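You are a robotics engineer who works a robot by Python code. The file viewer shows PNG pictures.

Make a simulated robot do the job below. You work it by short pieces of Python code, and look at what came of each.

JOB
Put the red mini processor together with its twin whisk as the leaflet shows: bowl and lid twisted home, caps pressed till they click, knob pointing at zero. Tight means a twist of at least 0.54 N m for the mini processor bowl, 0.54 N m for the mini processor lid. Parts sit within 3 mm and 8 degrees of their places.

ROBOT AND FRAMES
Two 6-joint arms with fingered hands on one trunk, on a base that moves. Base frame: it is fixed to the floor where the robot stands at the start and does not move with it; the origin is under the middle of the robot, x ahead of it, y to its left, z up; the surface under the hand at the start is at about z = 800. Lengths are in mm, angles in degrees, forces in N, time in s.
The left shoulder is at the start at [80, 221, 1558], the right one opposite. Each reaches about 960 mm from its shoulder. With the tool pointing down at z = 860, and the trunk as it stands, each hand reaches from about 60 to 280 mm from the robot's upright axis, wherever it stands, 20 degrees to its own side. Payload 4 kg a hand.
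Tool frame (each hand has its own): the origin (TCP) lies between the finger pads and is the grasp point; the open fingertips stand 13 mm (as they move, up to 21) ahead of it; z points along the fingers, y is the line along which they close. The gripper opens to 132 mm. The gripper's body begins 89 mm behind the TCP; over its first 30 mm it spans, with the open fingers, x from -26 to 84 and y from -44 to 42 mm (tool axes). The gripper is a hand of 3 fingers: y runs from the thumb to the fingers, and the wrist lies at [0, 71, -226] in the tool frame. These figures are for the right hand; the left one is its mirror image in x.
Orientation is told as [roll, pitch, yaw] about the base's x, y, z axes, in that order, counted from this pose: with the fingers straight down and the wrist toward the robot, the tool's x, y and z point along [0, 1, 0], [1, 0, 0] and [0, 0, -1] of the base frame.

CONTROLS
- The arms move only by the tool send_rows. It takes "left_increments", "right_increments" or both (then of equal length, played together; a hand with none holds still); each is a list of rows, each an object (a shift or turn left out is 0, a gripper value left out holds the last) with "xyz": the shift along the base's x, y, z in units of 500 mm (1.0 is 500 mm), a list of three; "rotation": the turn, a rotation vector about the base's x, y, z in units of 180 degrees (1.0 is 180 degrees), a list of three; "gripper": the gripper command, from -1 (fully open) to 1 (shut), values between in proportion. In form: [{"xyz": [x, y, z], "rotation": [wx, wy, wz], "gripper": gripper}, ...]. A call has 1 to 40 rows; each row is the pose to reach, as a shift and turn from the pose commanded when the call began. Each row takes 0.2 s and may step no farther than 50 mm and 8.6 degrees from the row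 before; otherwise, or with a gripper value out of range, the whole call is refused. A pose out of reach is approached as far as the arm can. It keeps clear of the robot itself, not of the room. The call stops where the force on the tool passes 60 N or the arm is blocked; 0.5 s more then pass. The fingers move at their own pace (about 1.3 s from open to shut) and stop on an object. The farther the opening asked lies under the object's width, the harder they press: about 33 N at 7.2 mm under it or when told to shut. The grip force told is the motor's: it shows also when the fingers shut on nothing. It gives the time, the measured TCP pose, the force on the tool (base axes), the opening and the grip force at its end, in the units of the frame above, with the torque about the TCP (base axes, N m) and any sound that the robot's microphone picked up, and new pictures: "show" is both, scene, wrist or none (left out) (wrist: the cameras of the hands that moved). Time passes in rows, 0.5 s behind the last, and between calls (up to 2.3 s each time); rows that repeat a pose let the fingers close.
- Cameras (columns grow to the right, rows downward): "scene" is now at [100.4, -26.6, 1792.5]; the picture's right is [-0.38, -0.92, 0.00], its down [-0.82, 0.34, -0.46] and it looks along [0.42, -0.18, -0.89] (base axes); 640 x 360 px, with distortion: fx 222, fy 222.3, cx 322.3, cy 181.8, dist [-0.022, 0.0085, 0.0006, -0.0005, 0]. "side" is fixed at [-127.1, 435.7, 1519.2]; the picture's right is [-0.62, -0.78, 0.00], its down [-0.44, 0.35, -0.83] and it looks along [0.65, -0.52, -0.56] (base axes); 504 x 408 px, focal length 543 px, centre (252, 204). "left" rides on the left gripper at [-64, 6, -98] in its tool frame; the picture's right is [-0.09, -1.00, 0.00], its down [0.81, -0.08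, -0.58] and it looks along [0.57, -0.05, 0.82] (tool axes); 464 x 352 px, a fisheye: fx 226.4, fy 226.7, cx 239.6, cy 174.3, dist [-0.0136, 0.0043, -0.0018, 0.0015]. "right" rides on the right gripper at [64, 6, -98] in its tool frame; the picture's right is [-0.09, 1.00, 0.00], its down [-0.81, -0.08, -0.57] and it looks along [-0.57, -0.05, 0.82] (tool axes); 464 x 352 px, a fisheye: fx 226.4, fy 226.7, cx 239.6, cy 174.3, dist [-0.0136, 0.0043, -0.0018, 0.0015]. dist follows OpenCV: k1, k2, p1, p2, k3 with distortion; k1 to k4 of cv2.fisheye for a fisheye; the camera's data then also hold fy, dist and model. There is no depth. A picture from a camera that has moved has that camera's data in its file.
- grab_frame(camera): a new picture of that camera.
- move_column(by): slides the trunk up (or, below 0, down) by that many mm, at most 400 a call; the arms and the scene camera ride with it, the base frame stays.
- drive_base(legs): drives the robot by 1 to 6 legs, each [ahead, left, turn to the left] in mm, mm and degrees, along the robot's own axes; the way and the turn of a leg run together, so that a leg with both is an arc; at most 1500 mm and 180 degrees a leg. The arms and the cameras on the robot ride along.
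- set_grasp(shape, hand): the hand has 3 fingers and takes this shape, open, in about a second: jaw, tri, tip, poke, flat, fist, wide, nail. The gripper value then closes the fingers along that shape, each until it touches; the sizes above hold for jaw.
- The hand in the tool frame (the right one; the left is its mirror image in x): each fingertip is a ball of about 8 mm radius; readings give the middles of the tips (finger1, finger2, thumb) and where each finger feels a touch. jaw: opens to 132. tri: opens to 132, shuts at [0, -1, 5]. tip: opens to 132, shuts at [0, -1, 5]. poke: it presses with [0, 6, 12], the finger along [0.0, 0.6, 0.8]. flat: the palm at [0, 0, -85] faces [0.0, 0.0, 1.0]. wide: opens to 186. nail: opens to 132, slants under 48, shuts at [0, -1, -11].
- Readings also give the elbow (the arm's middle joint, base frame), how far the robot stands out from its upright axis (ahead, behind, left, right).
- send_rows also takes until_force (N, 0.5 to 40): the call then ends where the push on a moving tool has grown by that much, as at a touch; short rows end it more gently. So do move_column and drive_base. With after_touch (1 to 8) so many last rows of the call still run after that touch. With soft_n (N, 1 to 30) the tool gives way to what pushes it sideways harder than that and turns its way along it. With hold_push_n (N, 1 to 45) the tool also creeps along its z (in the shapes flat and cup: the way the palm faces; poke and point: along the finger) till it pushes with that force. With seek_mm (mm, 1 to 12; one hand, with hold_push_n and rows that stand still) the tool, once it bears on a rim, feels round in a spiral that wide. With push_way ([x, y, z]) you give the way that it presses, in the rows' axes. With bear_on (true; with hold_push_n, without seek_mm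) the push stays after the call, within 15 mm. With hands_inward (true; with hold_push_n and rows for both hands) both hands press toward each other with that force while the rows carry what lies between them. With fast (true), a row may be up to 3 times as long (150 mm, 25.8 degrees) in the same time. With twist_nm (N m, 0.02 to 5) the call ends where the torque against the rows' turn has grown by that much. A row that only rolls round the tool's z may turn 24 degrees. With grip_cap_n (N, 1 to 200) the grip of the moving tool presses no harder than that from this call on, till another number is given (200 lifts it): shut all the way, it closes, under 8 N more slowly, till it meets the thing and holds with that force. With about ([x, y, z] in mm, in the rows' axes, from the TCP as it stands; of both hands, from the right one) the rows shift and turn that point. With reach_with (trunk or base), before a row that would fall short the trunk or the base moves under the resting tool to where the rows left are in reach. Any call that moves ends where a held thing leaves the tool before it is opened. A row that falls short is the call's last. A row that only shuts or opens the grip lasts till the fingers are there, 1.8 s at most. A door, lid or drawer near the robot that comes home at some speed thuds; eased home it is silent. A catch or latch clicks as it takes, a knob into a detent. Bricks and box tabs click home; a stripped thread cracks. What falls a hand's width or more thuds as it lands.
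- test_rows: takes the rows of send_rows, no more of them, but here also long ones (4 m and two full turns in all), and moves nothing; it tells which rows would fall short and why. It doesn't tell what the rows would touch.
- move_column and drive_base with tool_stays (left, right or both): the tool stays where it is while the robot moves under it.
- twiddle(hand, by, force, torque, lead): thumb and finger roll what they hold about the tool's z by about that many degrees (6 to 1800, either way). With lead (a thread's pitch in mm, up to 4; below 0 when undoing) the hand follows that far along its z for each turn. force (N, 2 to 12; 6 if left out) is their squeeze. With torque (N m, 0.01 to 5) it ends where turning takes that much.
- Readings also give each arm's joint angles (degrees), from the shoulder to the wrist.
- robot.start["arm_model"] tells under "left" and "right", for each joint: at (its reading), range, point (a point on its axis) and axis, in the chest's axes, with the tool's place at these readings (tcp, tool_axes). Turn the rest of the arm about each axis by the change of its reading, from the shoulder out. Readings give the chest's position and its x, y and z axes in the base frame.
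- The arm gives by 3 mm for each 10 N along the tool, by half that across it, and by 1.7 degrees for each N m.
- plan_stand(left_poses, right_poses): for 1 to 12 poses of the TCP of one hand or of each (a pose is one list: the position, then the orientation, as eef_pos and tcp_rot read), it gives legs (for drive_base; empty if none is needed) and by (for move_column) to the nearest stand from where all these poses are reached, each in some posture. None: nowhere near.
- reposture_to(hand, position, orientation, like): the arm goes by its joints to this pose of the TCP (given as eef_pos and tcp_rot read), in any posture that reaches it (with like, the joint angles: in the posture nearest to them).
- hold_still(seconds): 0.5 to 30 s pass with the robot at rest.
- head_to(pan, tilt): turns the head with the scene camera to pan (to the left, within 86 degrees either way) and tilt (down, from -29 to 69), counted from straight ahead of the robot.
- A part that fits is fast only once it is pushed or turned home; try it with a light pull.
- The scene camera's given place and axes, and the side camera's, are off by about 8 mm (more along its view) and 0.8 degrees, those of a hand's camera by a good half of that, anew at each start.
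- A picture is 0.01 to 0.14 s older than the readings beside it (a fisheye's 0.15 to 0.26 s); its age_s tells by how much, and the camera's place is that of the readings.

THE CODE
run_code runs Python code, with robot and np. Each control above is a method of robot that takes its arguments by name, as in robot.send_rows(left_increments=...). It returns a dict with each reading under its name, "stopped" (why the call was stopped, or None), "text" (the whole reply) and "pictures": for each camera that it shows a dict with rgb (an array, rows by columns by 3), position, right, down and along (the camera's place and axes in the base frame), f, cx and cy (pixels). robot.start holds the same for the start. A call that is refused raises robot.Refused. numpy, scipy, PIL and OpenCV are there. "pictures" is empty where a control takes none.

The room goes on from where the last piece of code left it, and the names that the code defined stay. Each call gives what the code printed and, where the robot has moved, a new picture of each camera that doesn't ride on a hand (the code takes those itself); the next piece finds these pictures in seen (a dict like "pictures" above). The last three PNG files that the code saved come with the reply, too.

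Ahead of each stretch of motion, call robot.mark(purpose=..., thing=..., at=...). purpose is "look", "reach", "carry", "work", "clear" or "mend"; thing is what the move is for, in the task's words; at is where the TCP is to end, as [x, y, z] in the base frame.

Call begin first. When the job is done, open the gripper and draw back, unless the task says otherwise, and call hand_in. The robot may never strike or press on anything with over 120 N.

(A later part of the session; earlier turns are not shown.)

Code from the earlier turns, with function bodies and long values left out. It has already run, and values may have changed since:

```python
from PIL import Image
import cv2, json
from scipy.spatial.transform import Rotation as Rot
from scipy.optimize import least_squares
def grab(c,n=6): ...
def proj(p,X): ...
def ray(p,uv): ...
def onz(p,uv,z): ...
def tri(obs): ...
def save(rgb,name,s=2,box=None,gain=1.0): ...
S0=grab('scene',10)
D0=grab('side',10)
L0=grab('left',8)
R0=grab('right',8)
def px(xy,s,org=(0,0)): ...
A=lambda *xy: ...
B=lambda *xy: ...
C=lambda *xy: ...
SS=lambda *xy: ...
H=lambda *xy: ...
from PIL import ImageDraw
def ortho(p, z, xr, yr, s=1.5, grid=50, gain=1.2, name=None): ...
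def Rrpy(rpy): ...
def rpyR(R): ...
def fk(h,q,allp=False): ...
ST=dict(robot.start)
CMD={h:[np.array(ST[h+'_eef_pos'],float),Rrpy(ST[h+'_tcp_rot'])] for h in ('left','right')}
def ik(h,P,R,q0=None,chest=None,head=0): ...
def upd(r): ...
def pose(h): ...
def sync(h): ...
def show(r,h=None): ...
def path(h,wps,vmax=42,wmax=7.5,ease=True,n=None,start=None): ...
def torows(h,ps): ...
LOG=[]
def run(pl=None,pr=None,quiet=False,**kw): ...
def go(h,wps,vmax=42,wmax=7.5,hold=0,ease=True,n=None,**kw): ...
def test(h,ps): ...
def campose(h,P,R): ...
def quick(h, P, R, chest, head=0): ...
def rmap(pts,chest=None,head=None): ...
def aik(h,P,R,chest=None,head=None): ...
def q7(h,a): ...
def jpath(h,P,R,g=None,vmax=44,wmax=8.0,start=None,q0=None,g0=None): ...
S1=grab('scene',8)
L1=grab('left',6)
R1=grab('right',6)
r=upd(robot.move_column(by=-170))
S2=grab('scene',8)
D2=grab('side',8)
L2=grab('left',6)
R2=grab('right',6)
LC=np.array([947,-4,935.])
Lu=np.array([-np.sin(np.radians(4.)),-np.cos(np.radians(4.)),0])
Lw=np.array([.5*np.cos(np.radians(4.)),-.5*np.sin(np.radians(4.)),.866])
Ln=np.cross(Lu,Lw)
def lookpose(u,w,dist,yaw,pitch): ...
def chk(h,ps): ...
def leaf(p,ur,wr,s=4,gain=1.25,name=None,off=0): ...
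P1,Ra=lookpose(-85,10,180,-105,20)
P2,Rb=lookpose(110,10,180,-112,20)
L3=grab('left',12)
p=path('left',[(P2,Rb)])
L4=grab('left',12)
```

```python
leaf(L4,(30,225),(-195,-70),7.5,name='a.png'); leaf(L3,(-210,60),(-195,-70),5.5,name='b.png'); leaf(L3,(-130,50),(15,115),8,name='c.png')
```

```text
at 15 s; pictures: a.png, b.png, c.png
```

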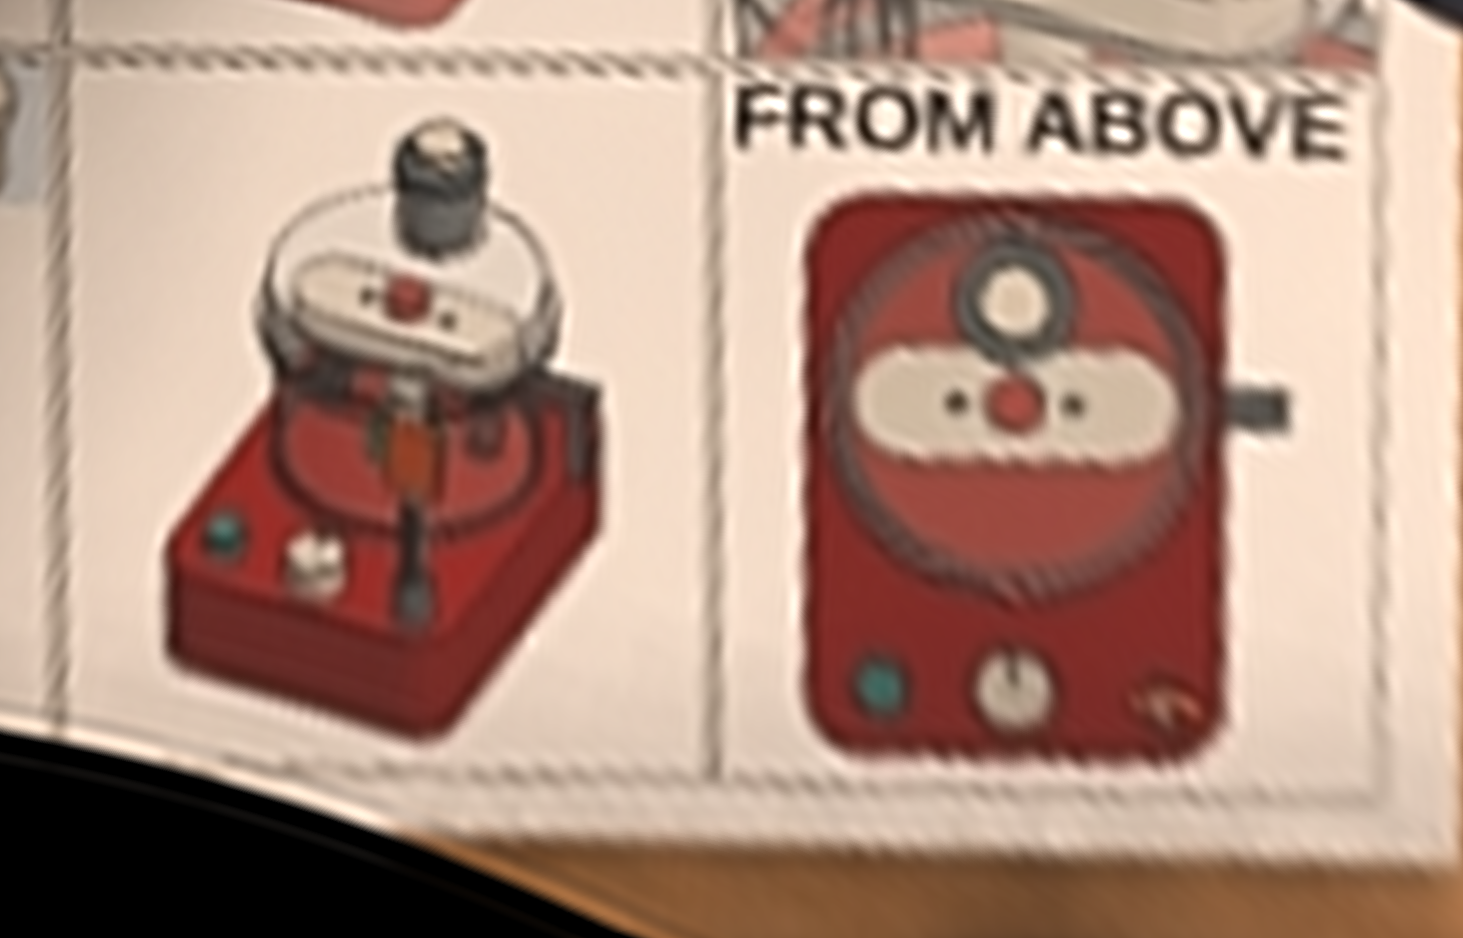

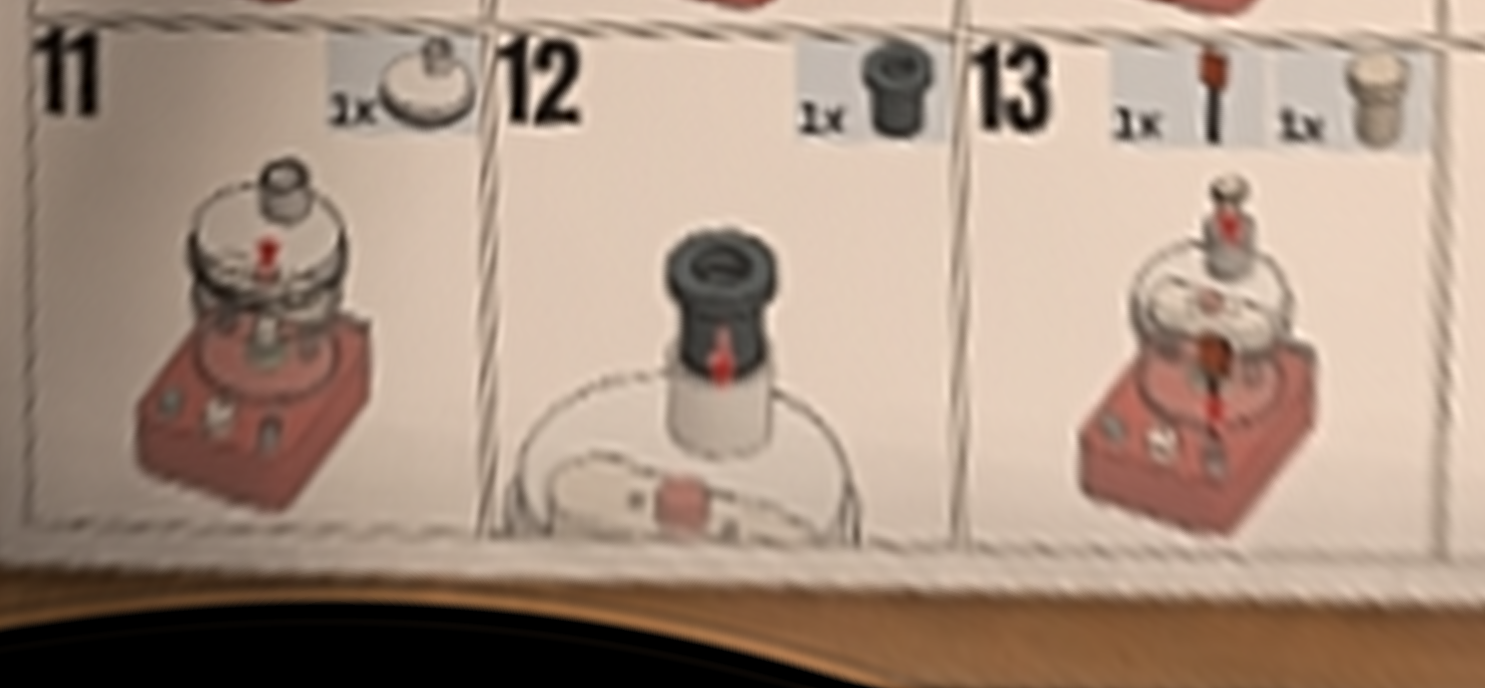

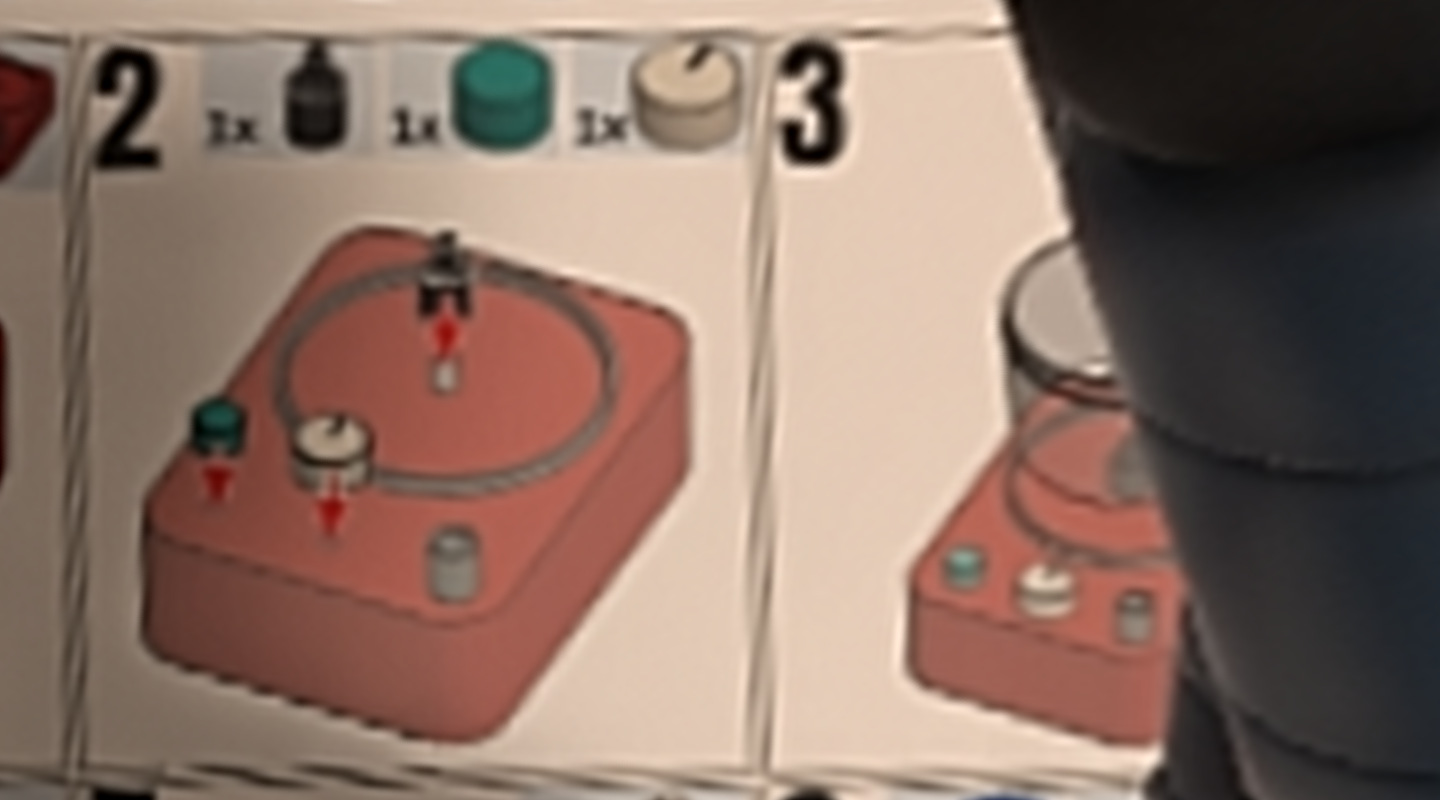

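```python
def view(p,X,half=40,size=480,gain=1.25,sharp=0.6,marks=None,circles=None,auto=False):
    """virtual upright pinhole view toward X; half = half width in mm at X. returns PIL image and pixel->uv function"""
    X=np.array(X,float); d=X-p['position']; D=np.linalg.norm(d); d/=D
    r=np.cross(d,[0,0,1.]); r/=np.linalg.norm(r); dn=np.cross(d,r)
    g=(np.arange(size)+.5-size/2)*2*half/size
    U,V=np.meshgrid(g,g)
    uv=proj(p,X+U[...,None]*r+V[...,None]*dn).astype(np.float32)
    im=cv2.remap(p['rgb'].astype(np.float32),uv[...,0],uv[...,1],cv2.INTER_LANCZOS4)
    k=size/(2*half)*D/p['f']
    if sharp: im=im+sharp*(im-cv2.GaussianBlur(im,(0,0),k*.9))
    if auto: lo,hi=np.percentile(im,[.5,99.7]); im=255*np.clip((im-lo)/(hi-lo),0,1)**.8; gain=1
    im=Image.fromarray(np.clip(im*gain,0,255).astype(np.uint8)); dr=ImageDraw.Draw(im)
    def to(Y):
        e=np.asarray(Y,float)-p['position']; z=e@d
        return np.stack([e@r/z*D,e@dn/z*D],-1)*size/(2*half)+size/2
    for m in (marks or []):
        u,v=to(m); dr.line([u-5,v,u+5,v],fill=(0,255,0)); dr.line([u,v-5,u,v+5],fill=(0,255,0))
    for c in (circles or []):
        a=np.radians(np.arange(0,360,10 if c[3]<25 else 4)); pts_=to(np.stack([c[0]+c[3]*np.cos(a),c[1]+c[3]*np.sin(a),c[2]+0*a],-1))
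        for u,v in pts_: dr.ellipse([u-1,v-1,u+1,v+1],fill=(0,255,0))
    return im
def sheet(ims,name,cols=3,labels=None):
    w,h=ims[0].size; n=len(ims); S=Image.new('RGB',(w*min(cols,n),h*((n+cols-1)//cols)))
    for i,im in enumerate(ims):
        if labels: ImageDraw.Draw(im).text((3,3),str(labels[i]),fill=(255,255,0))
        S.paste(im,((i%cols)*w,(i//cols)*h))
    S.save(name)
def HF(x,y): return np.array([463,351])-H(x,y)   # flipped 2.5x picture -> raw pixel
g=[('coupl',(597,468),820),('blueA',(593,585),812),('blueB',(806,530),812),('knob',(575,802),818),('green',(778,410),815),('beat2',(704,425),850),('pin',(401,355),885),('kpin',(528,258),880),('tpin',(594,286),880),('sock',(465,215),890),('spat',(571,185),900),('cover',(702,649),830)]
ims=[]
for n,uv,z in g:
    X=onz(R2,HF(*uv),z); print(n,X.round(1)); ims.append(view(R2,X,{'beat2':55,'spat':90,'cover':80}.get(n,28),370,auto=True))
sheet(ims,'a.png',4,[x[0] for x in g])
g=[('or',(471,380),812),('y2',(668,521),812),('carrier',(613,430),825),('beat1',(670,310),850),('red',(780,323),815),('spindle',(478,740),870),('pusher',(265,765),860),('lid',(725,712),830),('bowl',(255,545),860)]
ims=[]
for n,uv,z in g:
    X=onz(L2,HF(*uv),z); print(n,X.round(1)); ims.append(view(L2,X,{'beat1':55,'lid':100,'carrier':80,'bowl':125,'pusher':40}.get(n,28),460,auto=True))
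sheet(ims,'b.png',3,[x[0] for x in g])
save(D2['rgb'],'c.png',6.5,(55,160,285,340),1.4)
```

```text
coupl [ 600.6 -518.   820. ]
blueA [ 538.4 -549.7  812. ]
blueB [ 629.3 -647.   812. ]
knob [ 433.4 -598.7  818. ]
green [ 706.  -602.2  815. ]
beat2 [ 638.5 -564.7  850. ]
pin [ 572.6 -409.6  885. ]
kpin [ 684.4 -420.1  880. ]
tpin [ 679.9 -470.6  880. ]
sock [ 696.4 -360.6  890. ]
spat [ 753.2 -412.9  900. ]
cover [ 527.8 -616.   830. ]
or [796.5 -40.5 812. ]
y2 [643.3 -97.  812. ]
carrier [706.3 -97.  825. ]
beat1 [ 757.9 -172.9  850. ]
red [ 737.1 -274.3  815. ]
spindle [576.4  47.5 870. ]
pusher [603.2 143.4 860. ]
lid [535.4 -56.6 830. ]
bowl [711.1 115.  860. ]
at 15 s; pictures: a.png, b.png, c.png
```

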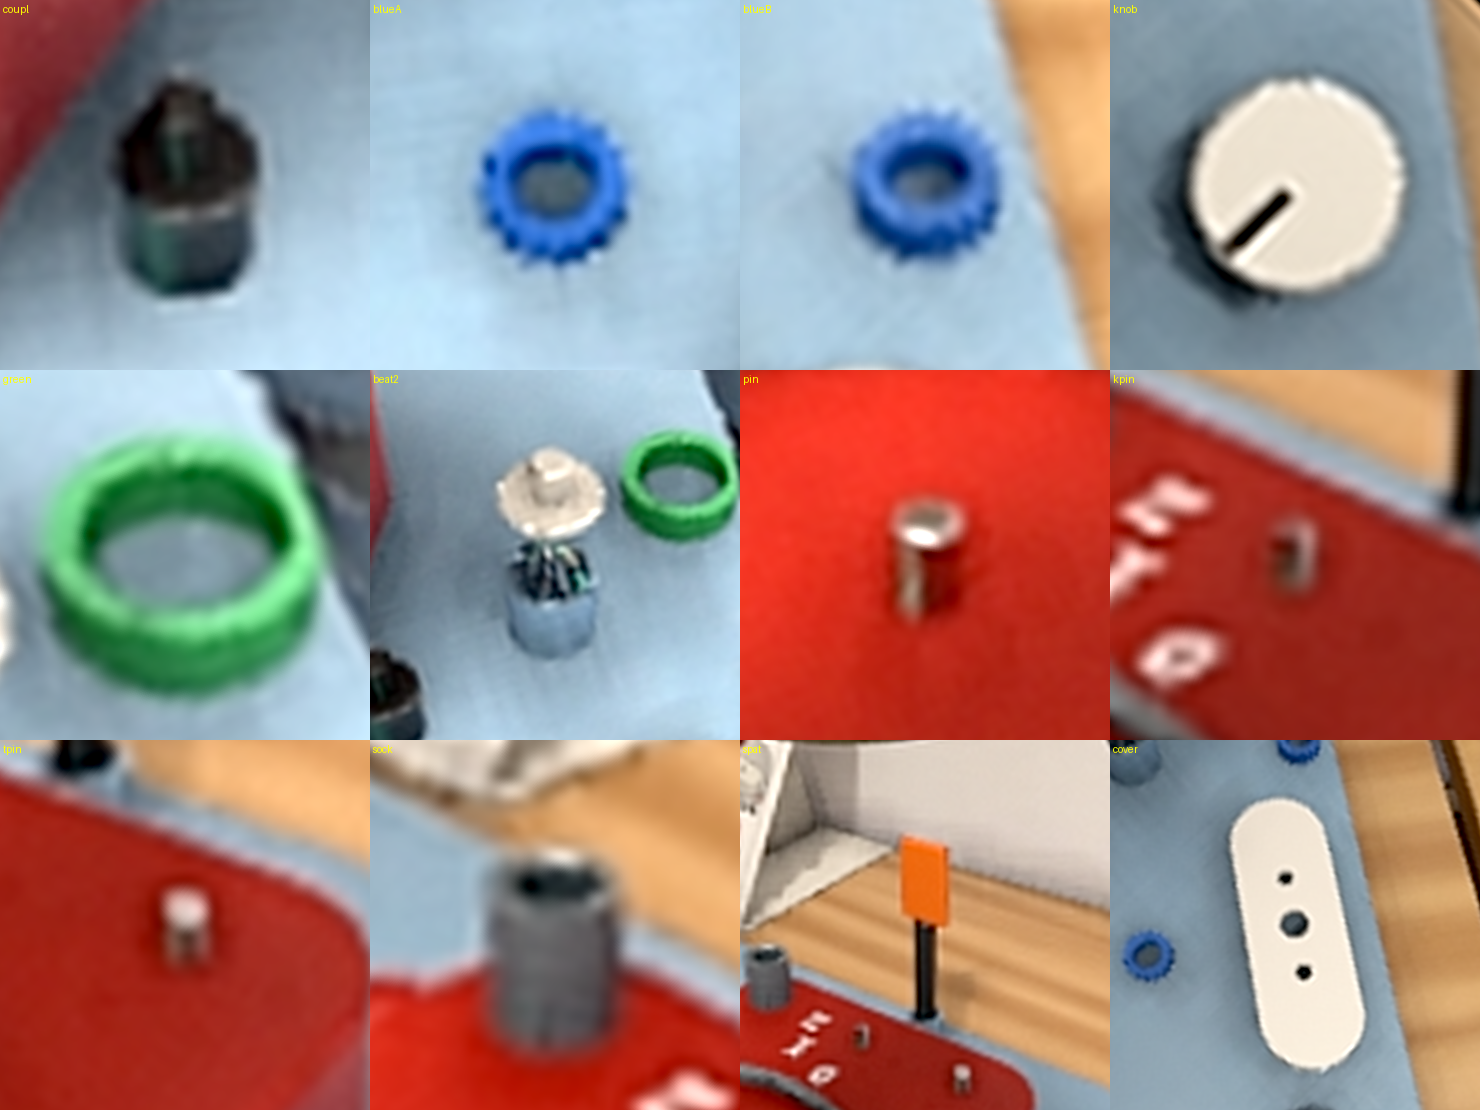

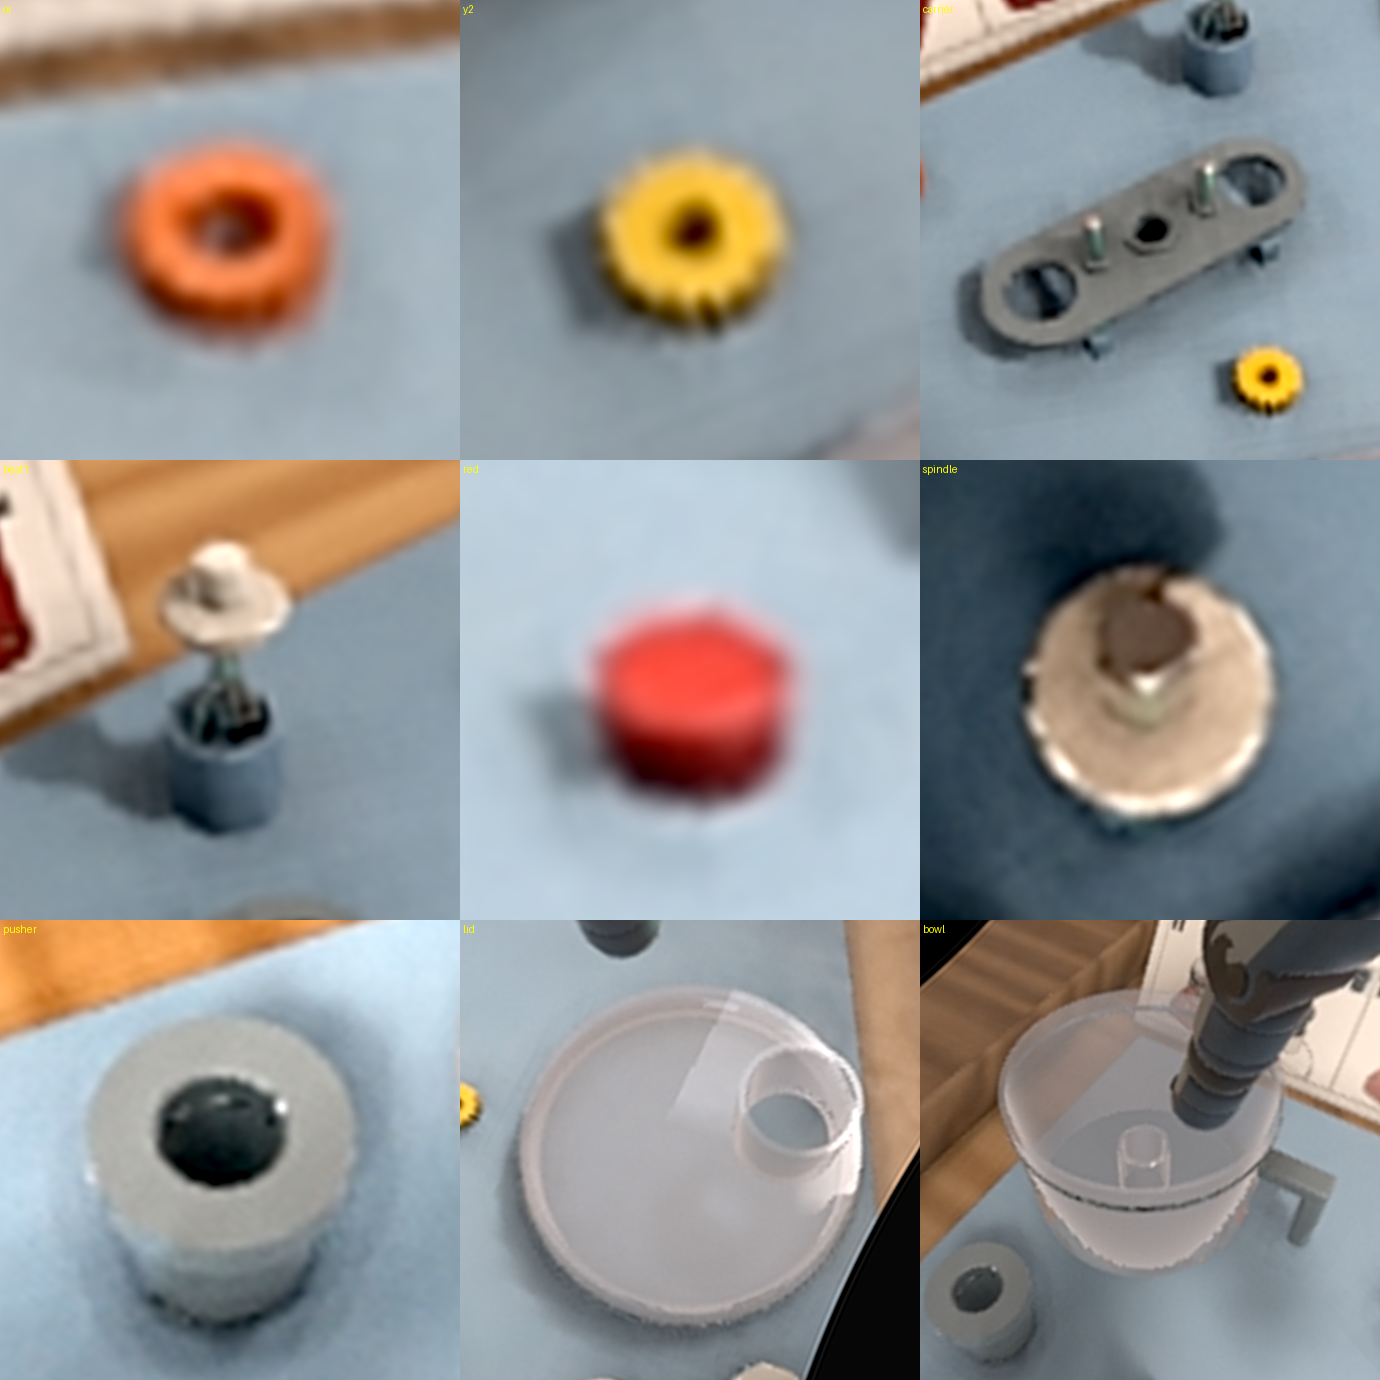

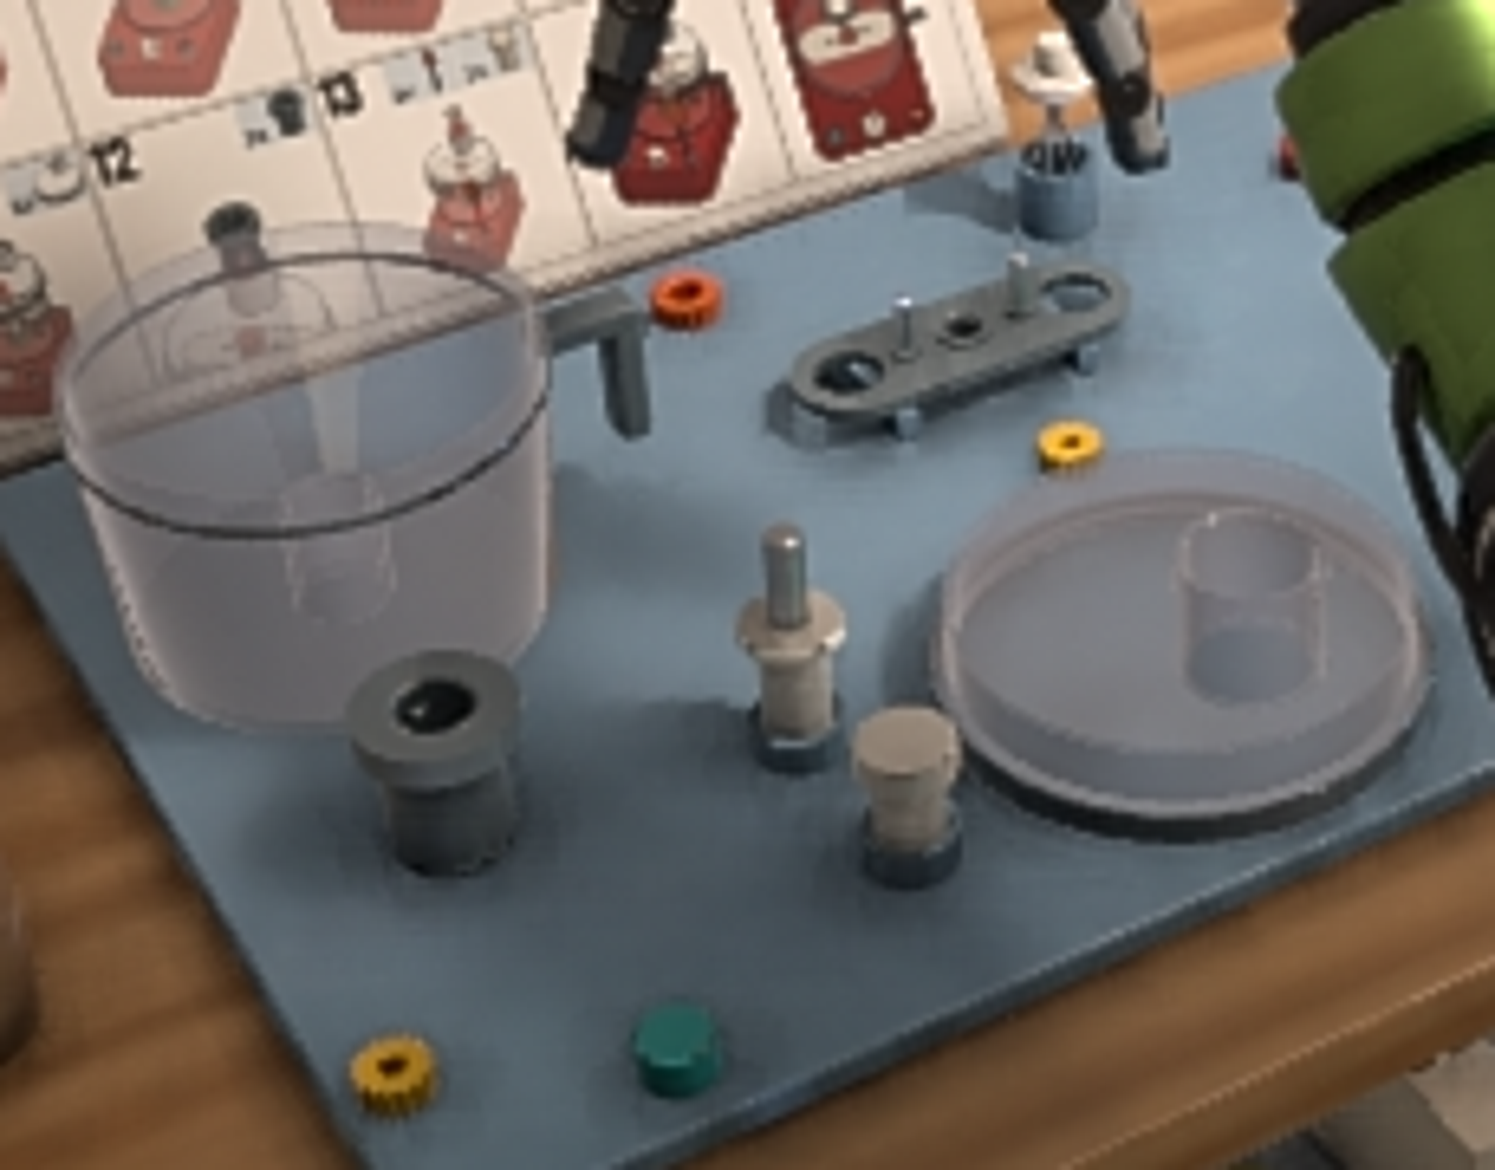

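```python
PIC={'L0':L0,'L1':L1,'L2':L2,'L3':L3,'L4':L4,'R0':R0,'R1':R1,'R2':R2,'S0':S0,'S2':S2,'D0':D0}
OBS=[]  # (pic, name, uv, sigma)
def ob(pic,f,sig,**kw):
    for k,v in kw.items():
        OBS[:]=[o for o in OBS if not(o[0]==pic and o[1]==k)]
        OBS.append((pic,k,np.array(f(*v),float),sig))
ob('L0',H,.8,y1=(801,333),teal=(877,255),matFL=(856,360),pusher=(716,251),inner=(889,105),spindle=(818,77))
ob('L1',H,.8,teal=(453,204),y1=(543,210),matFL=(540,142),pusher=(518,337),inner=(368,298),spindle=(393,378),y2=(343,443),org=(460,526),beat1=(343,580))
ob('R1',H,.8,pin=(377,254),tpin=(271,323),kpin=(320,356),sock=(369,404),red=(453,436),y2=(652,455),org=(608,560),inner=(838,459),blueA=(293,119),blueB=(183,169),covC=(232,84),covF=(222,106),covN=(243,62),green=(194,260),beat2=(203,240),pusher=(838,553),beat1=(514,537))
ob('R0',H,.8,pin=(577,683),sock=(827,622),kpin=(783,660),tpin=(762,706),beat1=(1066,216),cpR=(888,26),covC=(557,736))
ob('R2',HF,.8,pin=(400,347),tpin=(594,283),kpin=(528,255),sock=(464,205),blueA=(593,584),blueB=(806,528),covC=(702,649),covF=(723,613),covN=(679,685),green=(778,405),beat2=(714,378),knob=(575,802),org=(322,174))
ob('L2',HF,.8,org=(471,380),y2=(668,521),carC=(614,430),cpL=(581,420),cpR=(650,399),red=(780,321),beat1=(675,266),spindle=(462,732),pusher=(259,766),inner=(546,857),pin=(1053,347))
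ob('S0',A,.6,y1=(288,886),teal=(381,899),y2=(618,622),org=(499,499),matFL=(280,965),blueB=(1214,430),green=(1125,378),pusher=(321,746),inner=(486,806),covC=(1247,518),carC=(594,551))
ob('S2',H,.7,y1=(386,638),y2=(574,480),org=(517,418),red=(661,391),pin=(774,413),pusher=(399,564),green=(840,334),matFL=(380,683),sock=(713,361))
E=lambda *xy: px(xy,6.5,(55,160))
ob('D0',E,.5,y1=(393,1066),teal=(677,1031),y2=(1070,441),org=(688,290),pusher=(435,704),inner=(904,735),spindle=(783,533),carC=(963,325),cpL=(903,302),cpR=(1018,259),beat1=(1048,40))
ob('D0',C,.5,pin=(556,392),tpin=(451,241),kpin=(337,277),blueB=(856,316),green=(625,260),covC=(1029,420),covF=(980,394),covN=(1076,448),knob=(1230,562),beat2=(700,203))
ob('D0',SS,.7,matFL=(366,1060),red=(769,546),sock=(895,445))
CAL={c:np.zeros(6) for c in('left','right','scene','side')}; DP={}
def fix(p,cal=None,dp=None):
    cal=CAL[p['name']] if cal is None else cal
    M=np.array([p['right'],p['down'],p['along']]).T
    U,_,Vt=np.linalg.svd(M); M=U@Vt
    pos=p['position']+M@cal[:3]; M=M@Rot.from_rotvec(np.radians(cal[3:])).as_matrix()
    if dp is not None: pos=pos+dp[:3]; M=Rot.from_rotvec(np.radians(dp[3:])).as_matrix()@M
    q=dict(p); q.update(position=pos,right=M[:,0],down=M[:,1],along=M[:,2]); return q
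PT={}
def cam(k): return fix(PIC[k],None,DP.get(k))
EXTRA=[]
def BA(verbose=True):
    from scipy.sparse import lil_matrix
    names=sorted({o[1] for o in OBS if sum(x[1]==o[1] for x in OBS)>=2}); pics=sorted({o[0] for o in OBS}); cams=list(CAL)
    for n in names:
        if n not in PT: PT[n]=tri([(cam(o[0]),o[2]) for o in OBS if o[1]==n])[0]
    by={k:[o for o in OBS if o[0]==k and o[1] in names] for k in pics}
    x0=np.r_[np.concatenate([CAL[c] for c in cams]),np.concatenate([DP.get(k,np.zeros(6)) for k in pics]),np.concatenate([PT[n] for n in names])]
    def un(x):
        c=dict(zip(cams,x[:24].reshape(-1,6))); d=dict(zip(pics,x[24:24+6*len(pics)].reshape(-1,6))); P=dict(zip(names,x[24+6*len(pics):].reshape(-1,3))); return c,d,P
    def f(x):
        c,d,P=un(x); r=[]
        for k in pics:
            if not by[k]: continue
            q=fix(PIC[k],c[PIC[k]['name']],d[k])
            e=(proj(q,np.array([P[o[1]] for o in by[k]]))-np.array([o[2] for o in by[k]]))/np.array([o[3] for o in by[k]])[:,None]
            e=e.ravel(); r.append(np.sign(e)*np.sqrt(2*4*(np.sqrt(1+e*e/4)-1)))
        for k in cams: r.append(c[k]/(np.array([3,3,3,.4,.4,.4]) if k in('left','right') else np.array([6,6,10,.7,.7,.7])))
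        for k in pics: r.append(d[k]/(np.array([.6,.6,.6,.08,.08,.08]) if k[0]!='D' else np.full(6,.01)))
        for g in EXTRA: r.append(np.atleast_1d(g(c,d,P)))
        return np.concatenate(r)
    s=least_squares(f,x0,max_nfev=15); c,d,P=un(s.x); CAL.update(c); DP.update(d); PT.update(P)
    cov=np.linalg.inv(s.jac.T@s.jac); sd=un(np.sqrt(np.diag(cov)))
    if verbose:
        print('cost',round(s.cost,1),'n',len(OBS))
        for k in cams: print(k,CAL[k].round(2),sd[0][k].round(2))
        if verbose is True:
            for n in names: print(n,PT[n].round(1),sd[2][n].round(1))
        for o in OBS:
            if o[1] in names:
                e=proj(cam(o[0]),PT[o[1]])-o[2]
                if np.abs(e).max()>2*o[3]: print('  res',o[0],o[1],e.round(1))
np.set_printoptions(suppress=True,linewidth=160)
BA()
```

```text
cost 31.1 n 107
left [-2.28  1.86  0.93 -0.05  0.26  0.02] [1.31 1.69 1.86 0.22 0.18 0.17]
right [-3.6  -3.25 -4.84 -0.14  0.28 -0.44] [1.29 1.64 1.89 0.16 0.19 0.16]
scene [ 0.5   3.01 17.76 -0.83  0.18  0.12] [4.1  4.61 3.04 0.26 0.23 0.18]
side [-0.77  2.57  1.8  -0.5   0.54 -0.6 ] [3.86 4.39 3.31 0.21 0.18 0.18]
beat1 [ 771.3 -182.4  878.9] [1.9 1.2 2.8]
beat2 [ 642.7 -564.7  883.1] [1.6 1.4 2.8]
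blueA [ 536.8 -554.   813.3] [1.9 1.4 4.6]
blueB [ 628.2 -650.5  814.9] [2.  1.9 3.4]
carC [ 709.4 -100.4  824.3] [2.9 2.  4.1]
covC [ 528.  -621.3  827. ] [1.3 1.5 2.8]
covF [ 550.8 -623.1  826.1] [1.5 1.6 3.2]
covN [ 506.1 -619.4  826.4] [1.3 1.5 3.1]
cpL [716.1 -80.9 838.3] [3.5 2.3 4.5]
cpR [ 709.2 -124.1  841.5] [1.5 1.  2.8]
green [ 705.  -603.7  820.9] [2.1 1.7 3.2]
inner [521.6  45.9 848.4] [0.8 0.8 2.5]
knob [ 431.  -604.4  822.8] [1.3 1.5 3. ]
kpin [ 683.  -421.8  882.4] [1.1 1.3 2.5]
matFL [474.7 224.1 803.5] [1.2 1.1 2.9]
org [799.2 -43.7 812.9] [1.8 1.1 2.9]
pin [ 571.4 -412.3  891.5] [0.9 1.1 2.4]
pusher [606.8 146.9 856. ] [0.8 0.8 2.6]
red [ 740.6 -277.5  815. ] [2.  1.7 3.2]
sock [ 691.4 -364.   899.7] [1.  1.2 2.5]
spindle [580.9  47.  886.3] [0.8 0.8 2.5]
teal [490.3 141.  818. ] [1.1 1.  2.7]
tpin [ 678.  -473.4  883.2] [1.2 1.3 2.5]
y1 [528.7 204.7 814.2] [1.1 1.  2.8]
y2 [644.8 -98.6 814.1] [1.3 1.1 2.8]
at 15 s; pictures: none, as the robot has not moved
```

```python
def toolof(p):
    """tool pose from picture's nominal camera data"""
    s=1 if p['name']=='right' else -1
    M=np.array([p['right'],p['down'],p['along']]).T
    R=M@np.linalg.inv(CAMT[p['name']][1]); return p['position']-R@CAMT[p['name']][0],R
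CAMT={}
for h in('left','right'):
    p=robot.grab_frame(camera=h)['pictures'][h]; P,R=pose(h)
    CAMT[h]=(R.T@(p['position']-P),R.T@np.array([p['right'],p['down'],p['along']]).T); print(h,CAMT[h][0].round(2),CAMT[h][1].round(4))
def sphere_ring(p,c,r,n=36):
    d=c-p['position']; D=np.linalg.norm(d); d/=D; a=np.cross(d,[0.01,0,1]); a/=np.linalg.norm(a); b=np.cross(d,a)
    t=np.linspace(0,2*np.pi,n,endpoint=False); rr=r*D/np.sqrt(D*D-r*r)
    return c+rr*(np.cos(t)[:,None]*a+np.sin(t)[:,None]*b)
def tipview(p,tips,size=480,half=18):
    P,R=toolof(p); q=fix(p); out=[]
    for t in tips:
        c=P+R@np.array(t); im=view(q,c,half,size,auto=True,sharp=.3)
        d=ImageDraw.Draw(im)
        for a in np.radians(np.arange(0,360,10)):
            u=size/2+8*size/2/half*np.cos(a); v=size/2+8*size/2/half*np.sin(a); d.ellipse([u-1,v-1,u+1,v+1],fill=(255,0,0))
        out.append(im)
    return out
sheet(tipview(L4,ST['left_fingertips'])+tipview(R1,ST['right_fingertips']),'a.png')
```

```text
left [-64.17   5.69 -98.19] [[-0.0942  0.8147  0.5723]
 [-0.9956 -0.0788 -0.0517]
 [ 0.003  -0.5746  0.8184]]
right [ 62.36   5.99 -96.27] [[-0.0943 -0.8137 -0.5735]
 [ 0.9956 -0.0761 -0.0556]
 [ 0.0016 -0.5762  0.8173]]
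at 15 s; pictures: a.png
```

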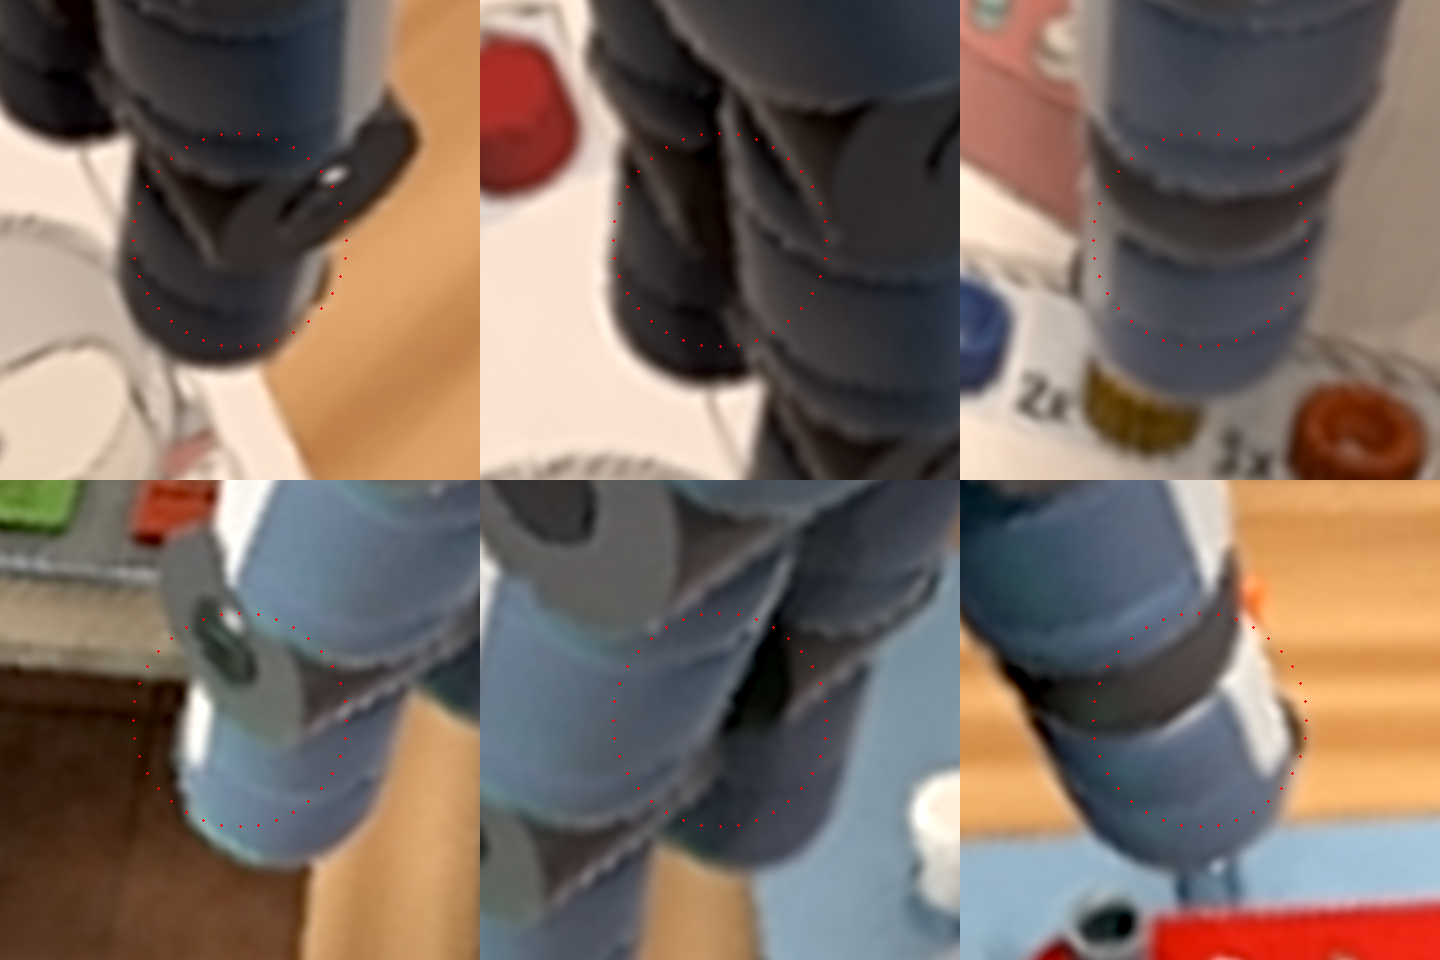

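```python
for i in range(3):
    p=robot.grab_frame(camera='right')['pictures']['right']; print(p['position'],p['along'],p['age_s'])
print(R2['position'],R2['along'])
print(pose('right')[0],ST['right_tcp_rot'])
r=robot.grab_frame(camera='right'); print(r['text'], r['taken'])
for t in LOG: print([l for l in t.split('\n') if l.startswith(('right_eef','chest','right_joint','right_fingert'))])
for i in range(2):
    p=robot.grab_frame(camera='scene')['pictures']['scene']; print(p['position'],p['along'])
print(S2['position'],S2['along'],S1['position'],S1['along'],S0['position'],S0['along'])
```

```text
[ 437.4 -590.1 1098. ] [ 0.4954  0.291  -0.8185] 0.176
[ 437.4 -590.1 1098. ] [ 0.4954  0.291  -0.8185] 0.176
[ 437.4 -590.1 1098. ] [ 0.4954  0.291  -0.8185] 0.176
[ 435.9 -589.4 1099.3] [ 0.4958  0.2921 -0.8179]
[ 491.2 -558.4 1001.6] [0.1, -0.2, 125.7]
taken 
['right_eef_pos: [446.5, -299.6, 1171.0]', 'right_fingertips: [[12.2, 74.6, 4.7], [-12.3, 74.0, 4.6], [0.0, -74.7, 3.9]]', 'right_joint angles: [4.4, 1.8, 0.0, 132.7, -28.0, -102.6, -148.4]', 'chest position: [3.1, -1.2, 1558.0]', 'chest axes: [[1.0, 0.0, -0.002], [0.0, 1.0, 0.0001], [0.002, -0.0001, 1.0]]']
['right_eef_pos: [491.8, -556.8, 1001.4]', 'right_fingertips: [[12.2, 74.6, 4.7], [-12.3, 74.0, 4.6], [0.0, -74.7, 3.9]]', 'right_joint angles: [4.5, 1.6, 0.0, 132.9, -28.0, -102.5, -148.4]', 'chest position: [71.6, -225.6, 1390.4]', 'chest axes: [[0.9973, -0.073, -0.0028], [0.073, 0.9973, -0.0002], [0.0029, 0.0, 1.0]]']
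['right_eef_pos: [491.2, -558.4, 1001.6]', 'right_fingertips: [[12.2, 74.6, 4.7], [-12.3, 74.0, 4.6], [0.0, -74.7, 3.9]]', 'right_joint angles: [4.5, 1.6, 0.0, 132.8, -28.0, -102.5, -148.4]', 'chest position: [70.9, -226.9, 1390.2]', 'chest axes: [[0.9973, -0.073, -0.0029], [0.073, 0.9973, 0.0005], [0.0028, -0.0007, 1.0]]']
[ 163.4 -259.3 1624. ] [ 0.4109 -0.2061 -0.8881]
[ 163.4 -259.3 1624. ] [ 0.4109 -0.2061 -0.8881]
[ 161.8 -258.6 1624.1] [ 0.4118 -0.2065 -0.8876] [  97.1  -26.3 1792.7] [ 0.4256 -0.1758 -0.8877] [ 100.4  -26.6 1792.5] [ 0.4239 -0.1757 -0.8885]
at 15 s; pictures: none, as the robot has not moved
```

```python
CAMT['left']=(np.array([-64,6,-98.]),np.array([[-0.0942,0.8142,0.5729],[-0.9956,-0.0775,-0.0537],[0.001,-0.5754,0.8179]]))
CAMT['right']=(np.array([64,6,-98.]),np.array([[-0.0942,-0.8142,-0.5729],[0.9956,-0.0775,-0.0537],[-0.001,-0.5754,0.8179]]))
def gw(w): return 1-2*w/132.
def snap(key,h,n=8):
    p=grab(h,n)
    if h in('left','right'):
        P,R=pose(h); Pc,Rc=toolof(p)
        U,_,Vt=np.linalg.svd(Rc+R); Rm=U@Vt; Pm=(P+Pc)/2
        M=Rm@CAMT[h][1]
        p.update(position=Pm+Rm@CAMT[h][0],right=M[:,0],down=M[:,1],along=M[:,2],tcp=Pm,R=Rm,tips=np.array(ST[h+'_fingertips']),cmd=(CMD[h][0].copy(),CMD[h][1].copy()))
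        print(key,'tcp',Pm.round(1),'read-cam',(P-Pc).round(1),'tcp-cmd',(Pm-CMD[h][0]).round(1))
    PIC[key]=p; return p
def full(key,name,s=2.5,gain=1.3): save(PIC[key]['rgb'][::-1,::-1] if PIC[key]['name'] in('left','right') else PIC[key]['rgb'],name,s,gain=gain)
P3,Rc3=lookpose(-5,45,205,-108,18)
pl=path('left',[(P3,Rc3)]); pr=path('right',[((597,-525,915),[0,0,155],gw(44))],vmax=30,wmax=5)
print(P3); assert chk('left',pl) and chk('right',pr)
robot.mark(purpose='reach',thing='black drive coupling',at=[597,-525,915])
r=run(pl,pr); print(r['right_fingertips'])
snap('L5','left',12); snap('R3','right'); snap('S3','scene'); snap('D3','side')
leaf(PIC['L5'],(-90,90),(15,115),7,name='a.png'); full('R3','b.png'); save(PIC['S3']['rgb'],'c.png',6,(250,90,430,230),1.2)
```

```text
[ 899.16190474   13.0403416  1024.47490901]
left reach margin 49 bend max 80 roll 92..101
right reach margin 246 bend max 101 roll -163..-149
t=17.4 stop=None
 left pos [899.7, 12.3, 1022.8] rot [17.6, 4.0, -107.1] F [0.3, -1.2, -0.4] T [-0.03, 0.0, -0.01] w 131.8 g 0.1 q [0.7, 48.4, 0.0, 59.0, -38.9, -80.2, -100.6]
 right pos [596.4, -522.1, 912.6] rot [0.1, -0.4, 154.9] F [-0.8, 0.9, -0.6] T [-0.02, 0.02, 0.01] w 38.3 g 0.0 q [1.8, 6.4, 0.0, 110.4, -12.3, -78.9, -162.7]
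  left joints allow a turn about the tool's z of: [60.0, -50.0]
  right joints allow a turn about the tool's z of: [70.0, 0.0]
[[12.2, 27.1, 5.0], [-11.8, 26.2, 5.6], [-0.3, -24.2, 3.5]]
L5 tcp [ 899.9   12.7 1023. ] read-cam [-0.4 -0.8 -0.4] tcp-cmd [ 0.8 -0.3 -1.5]
R3 tcp [ 596.9 -522.1  913.4] read-cam [-1.   0.  -1.5] tcp-cmd [-0.1  2.9 -1.6]
at 17 s; pictures: scene, side, a.png, b.png, c.png
```

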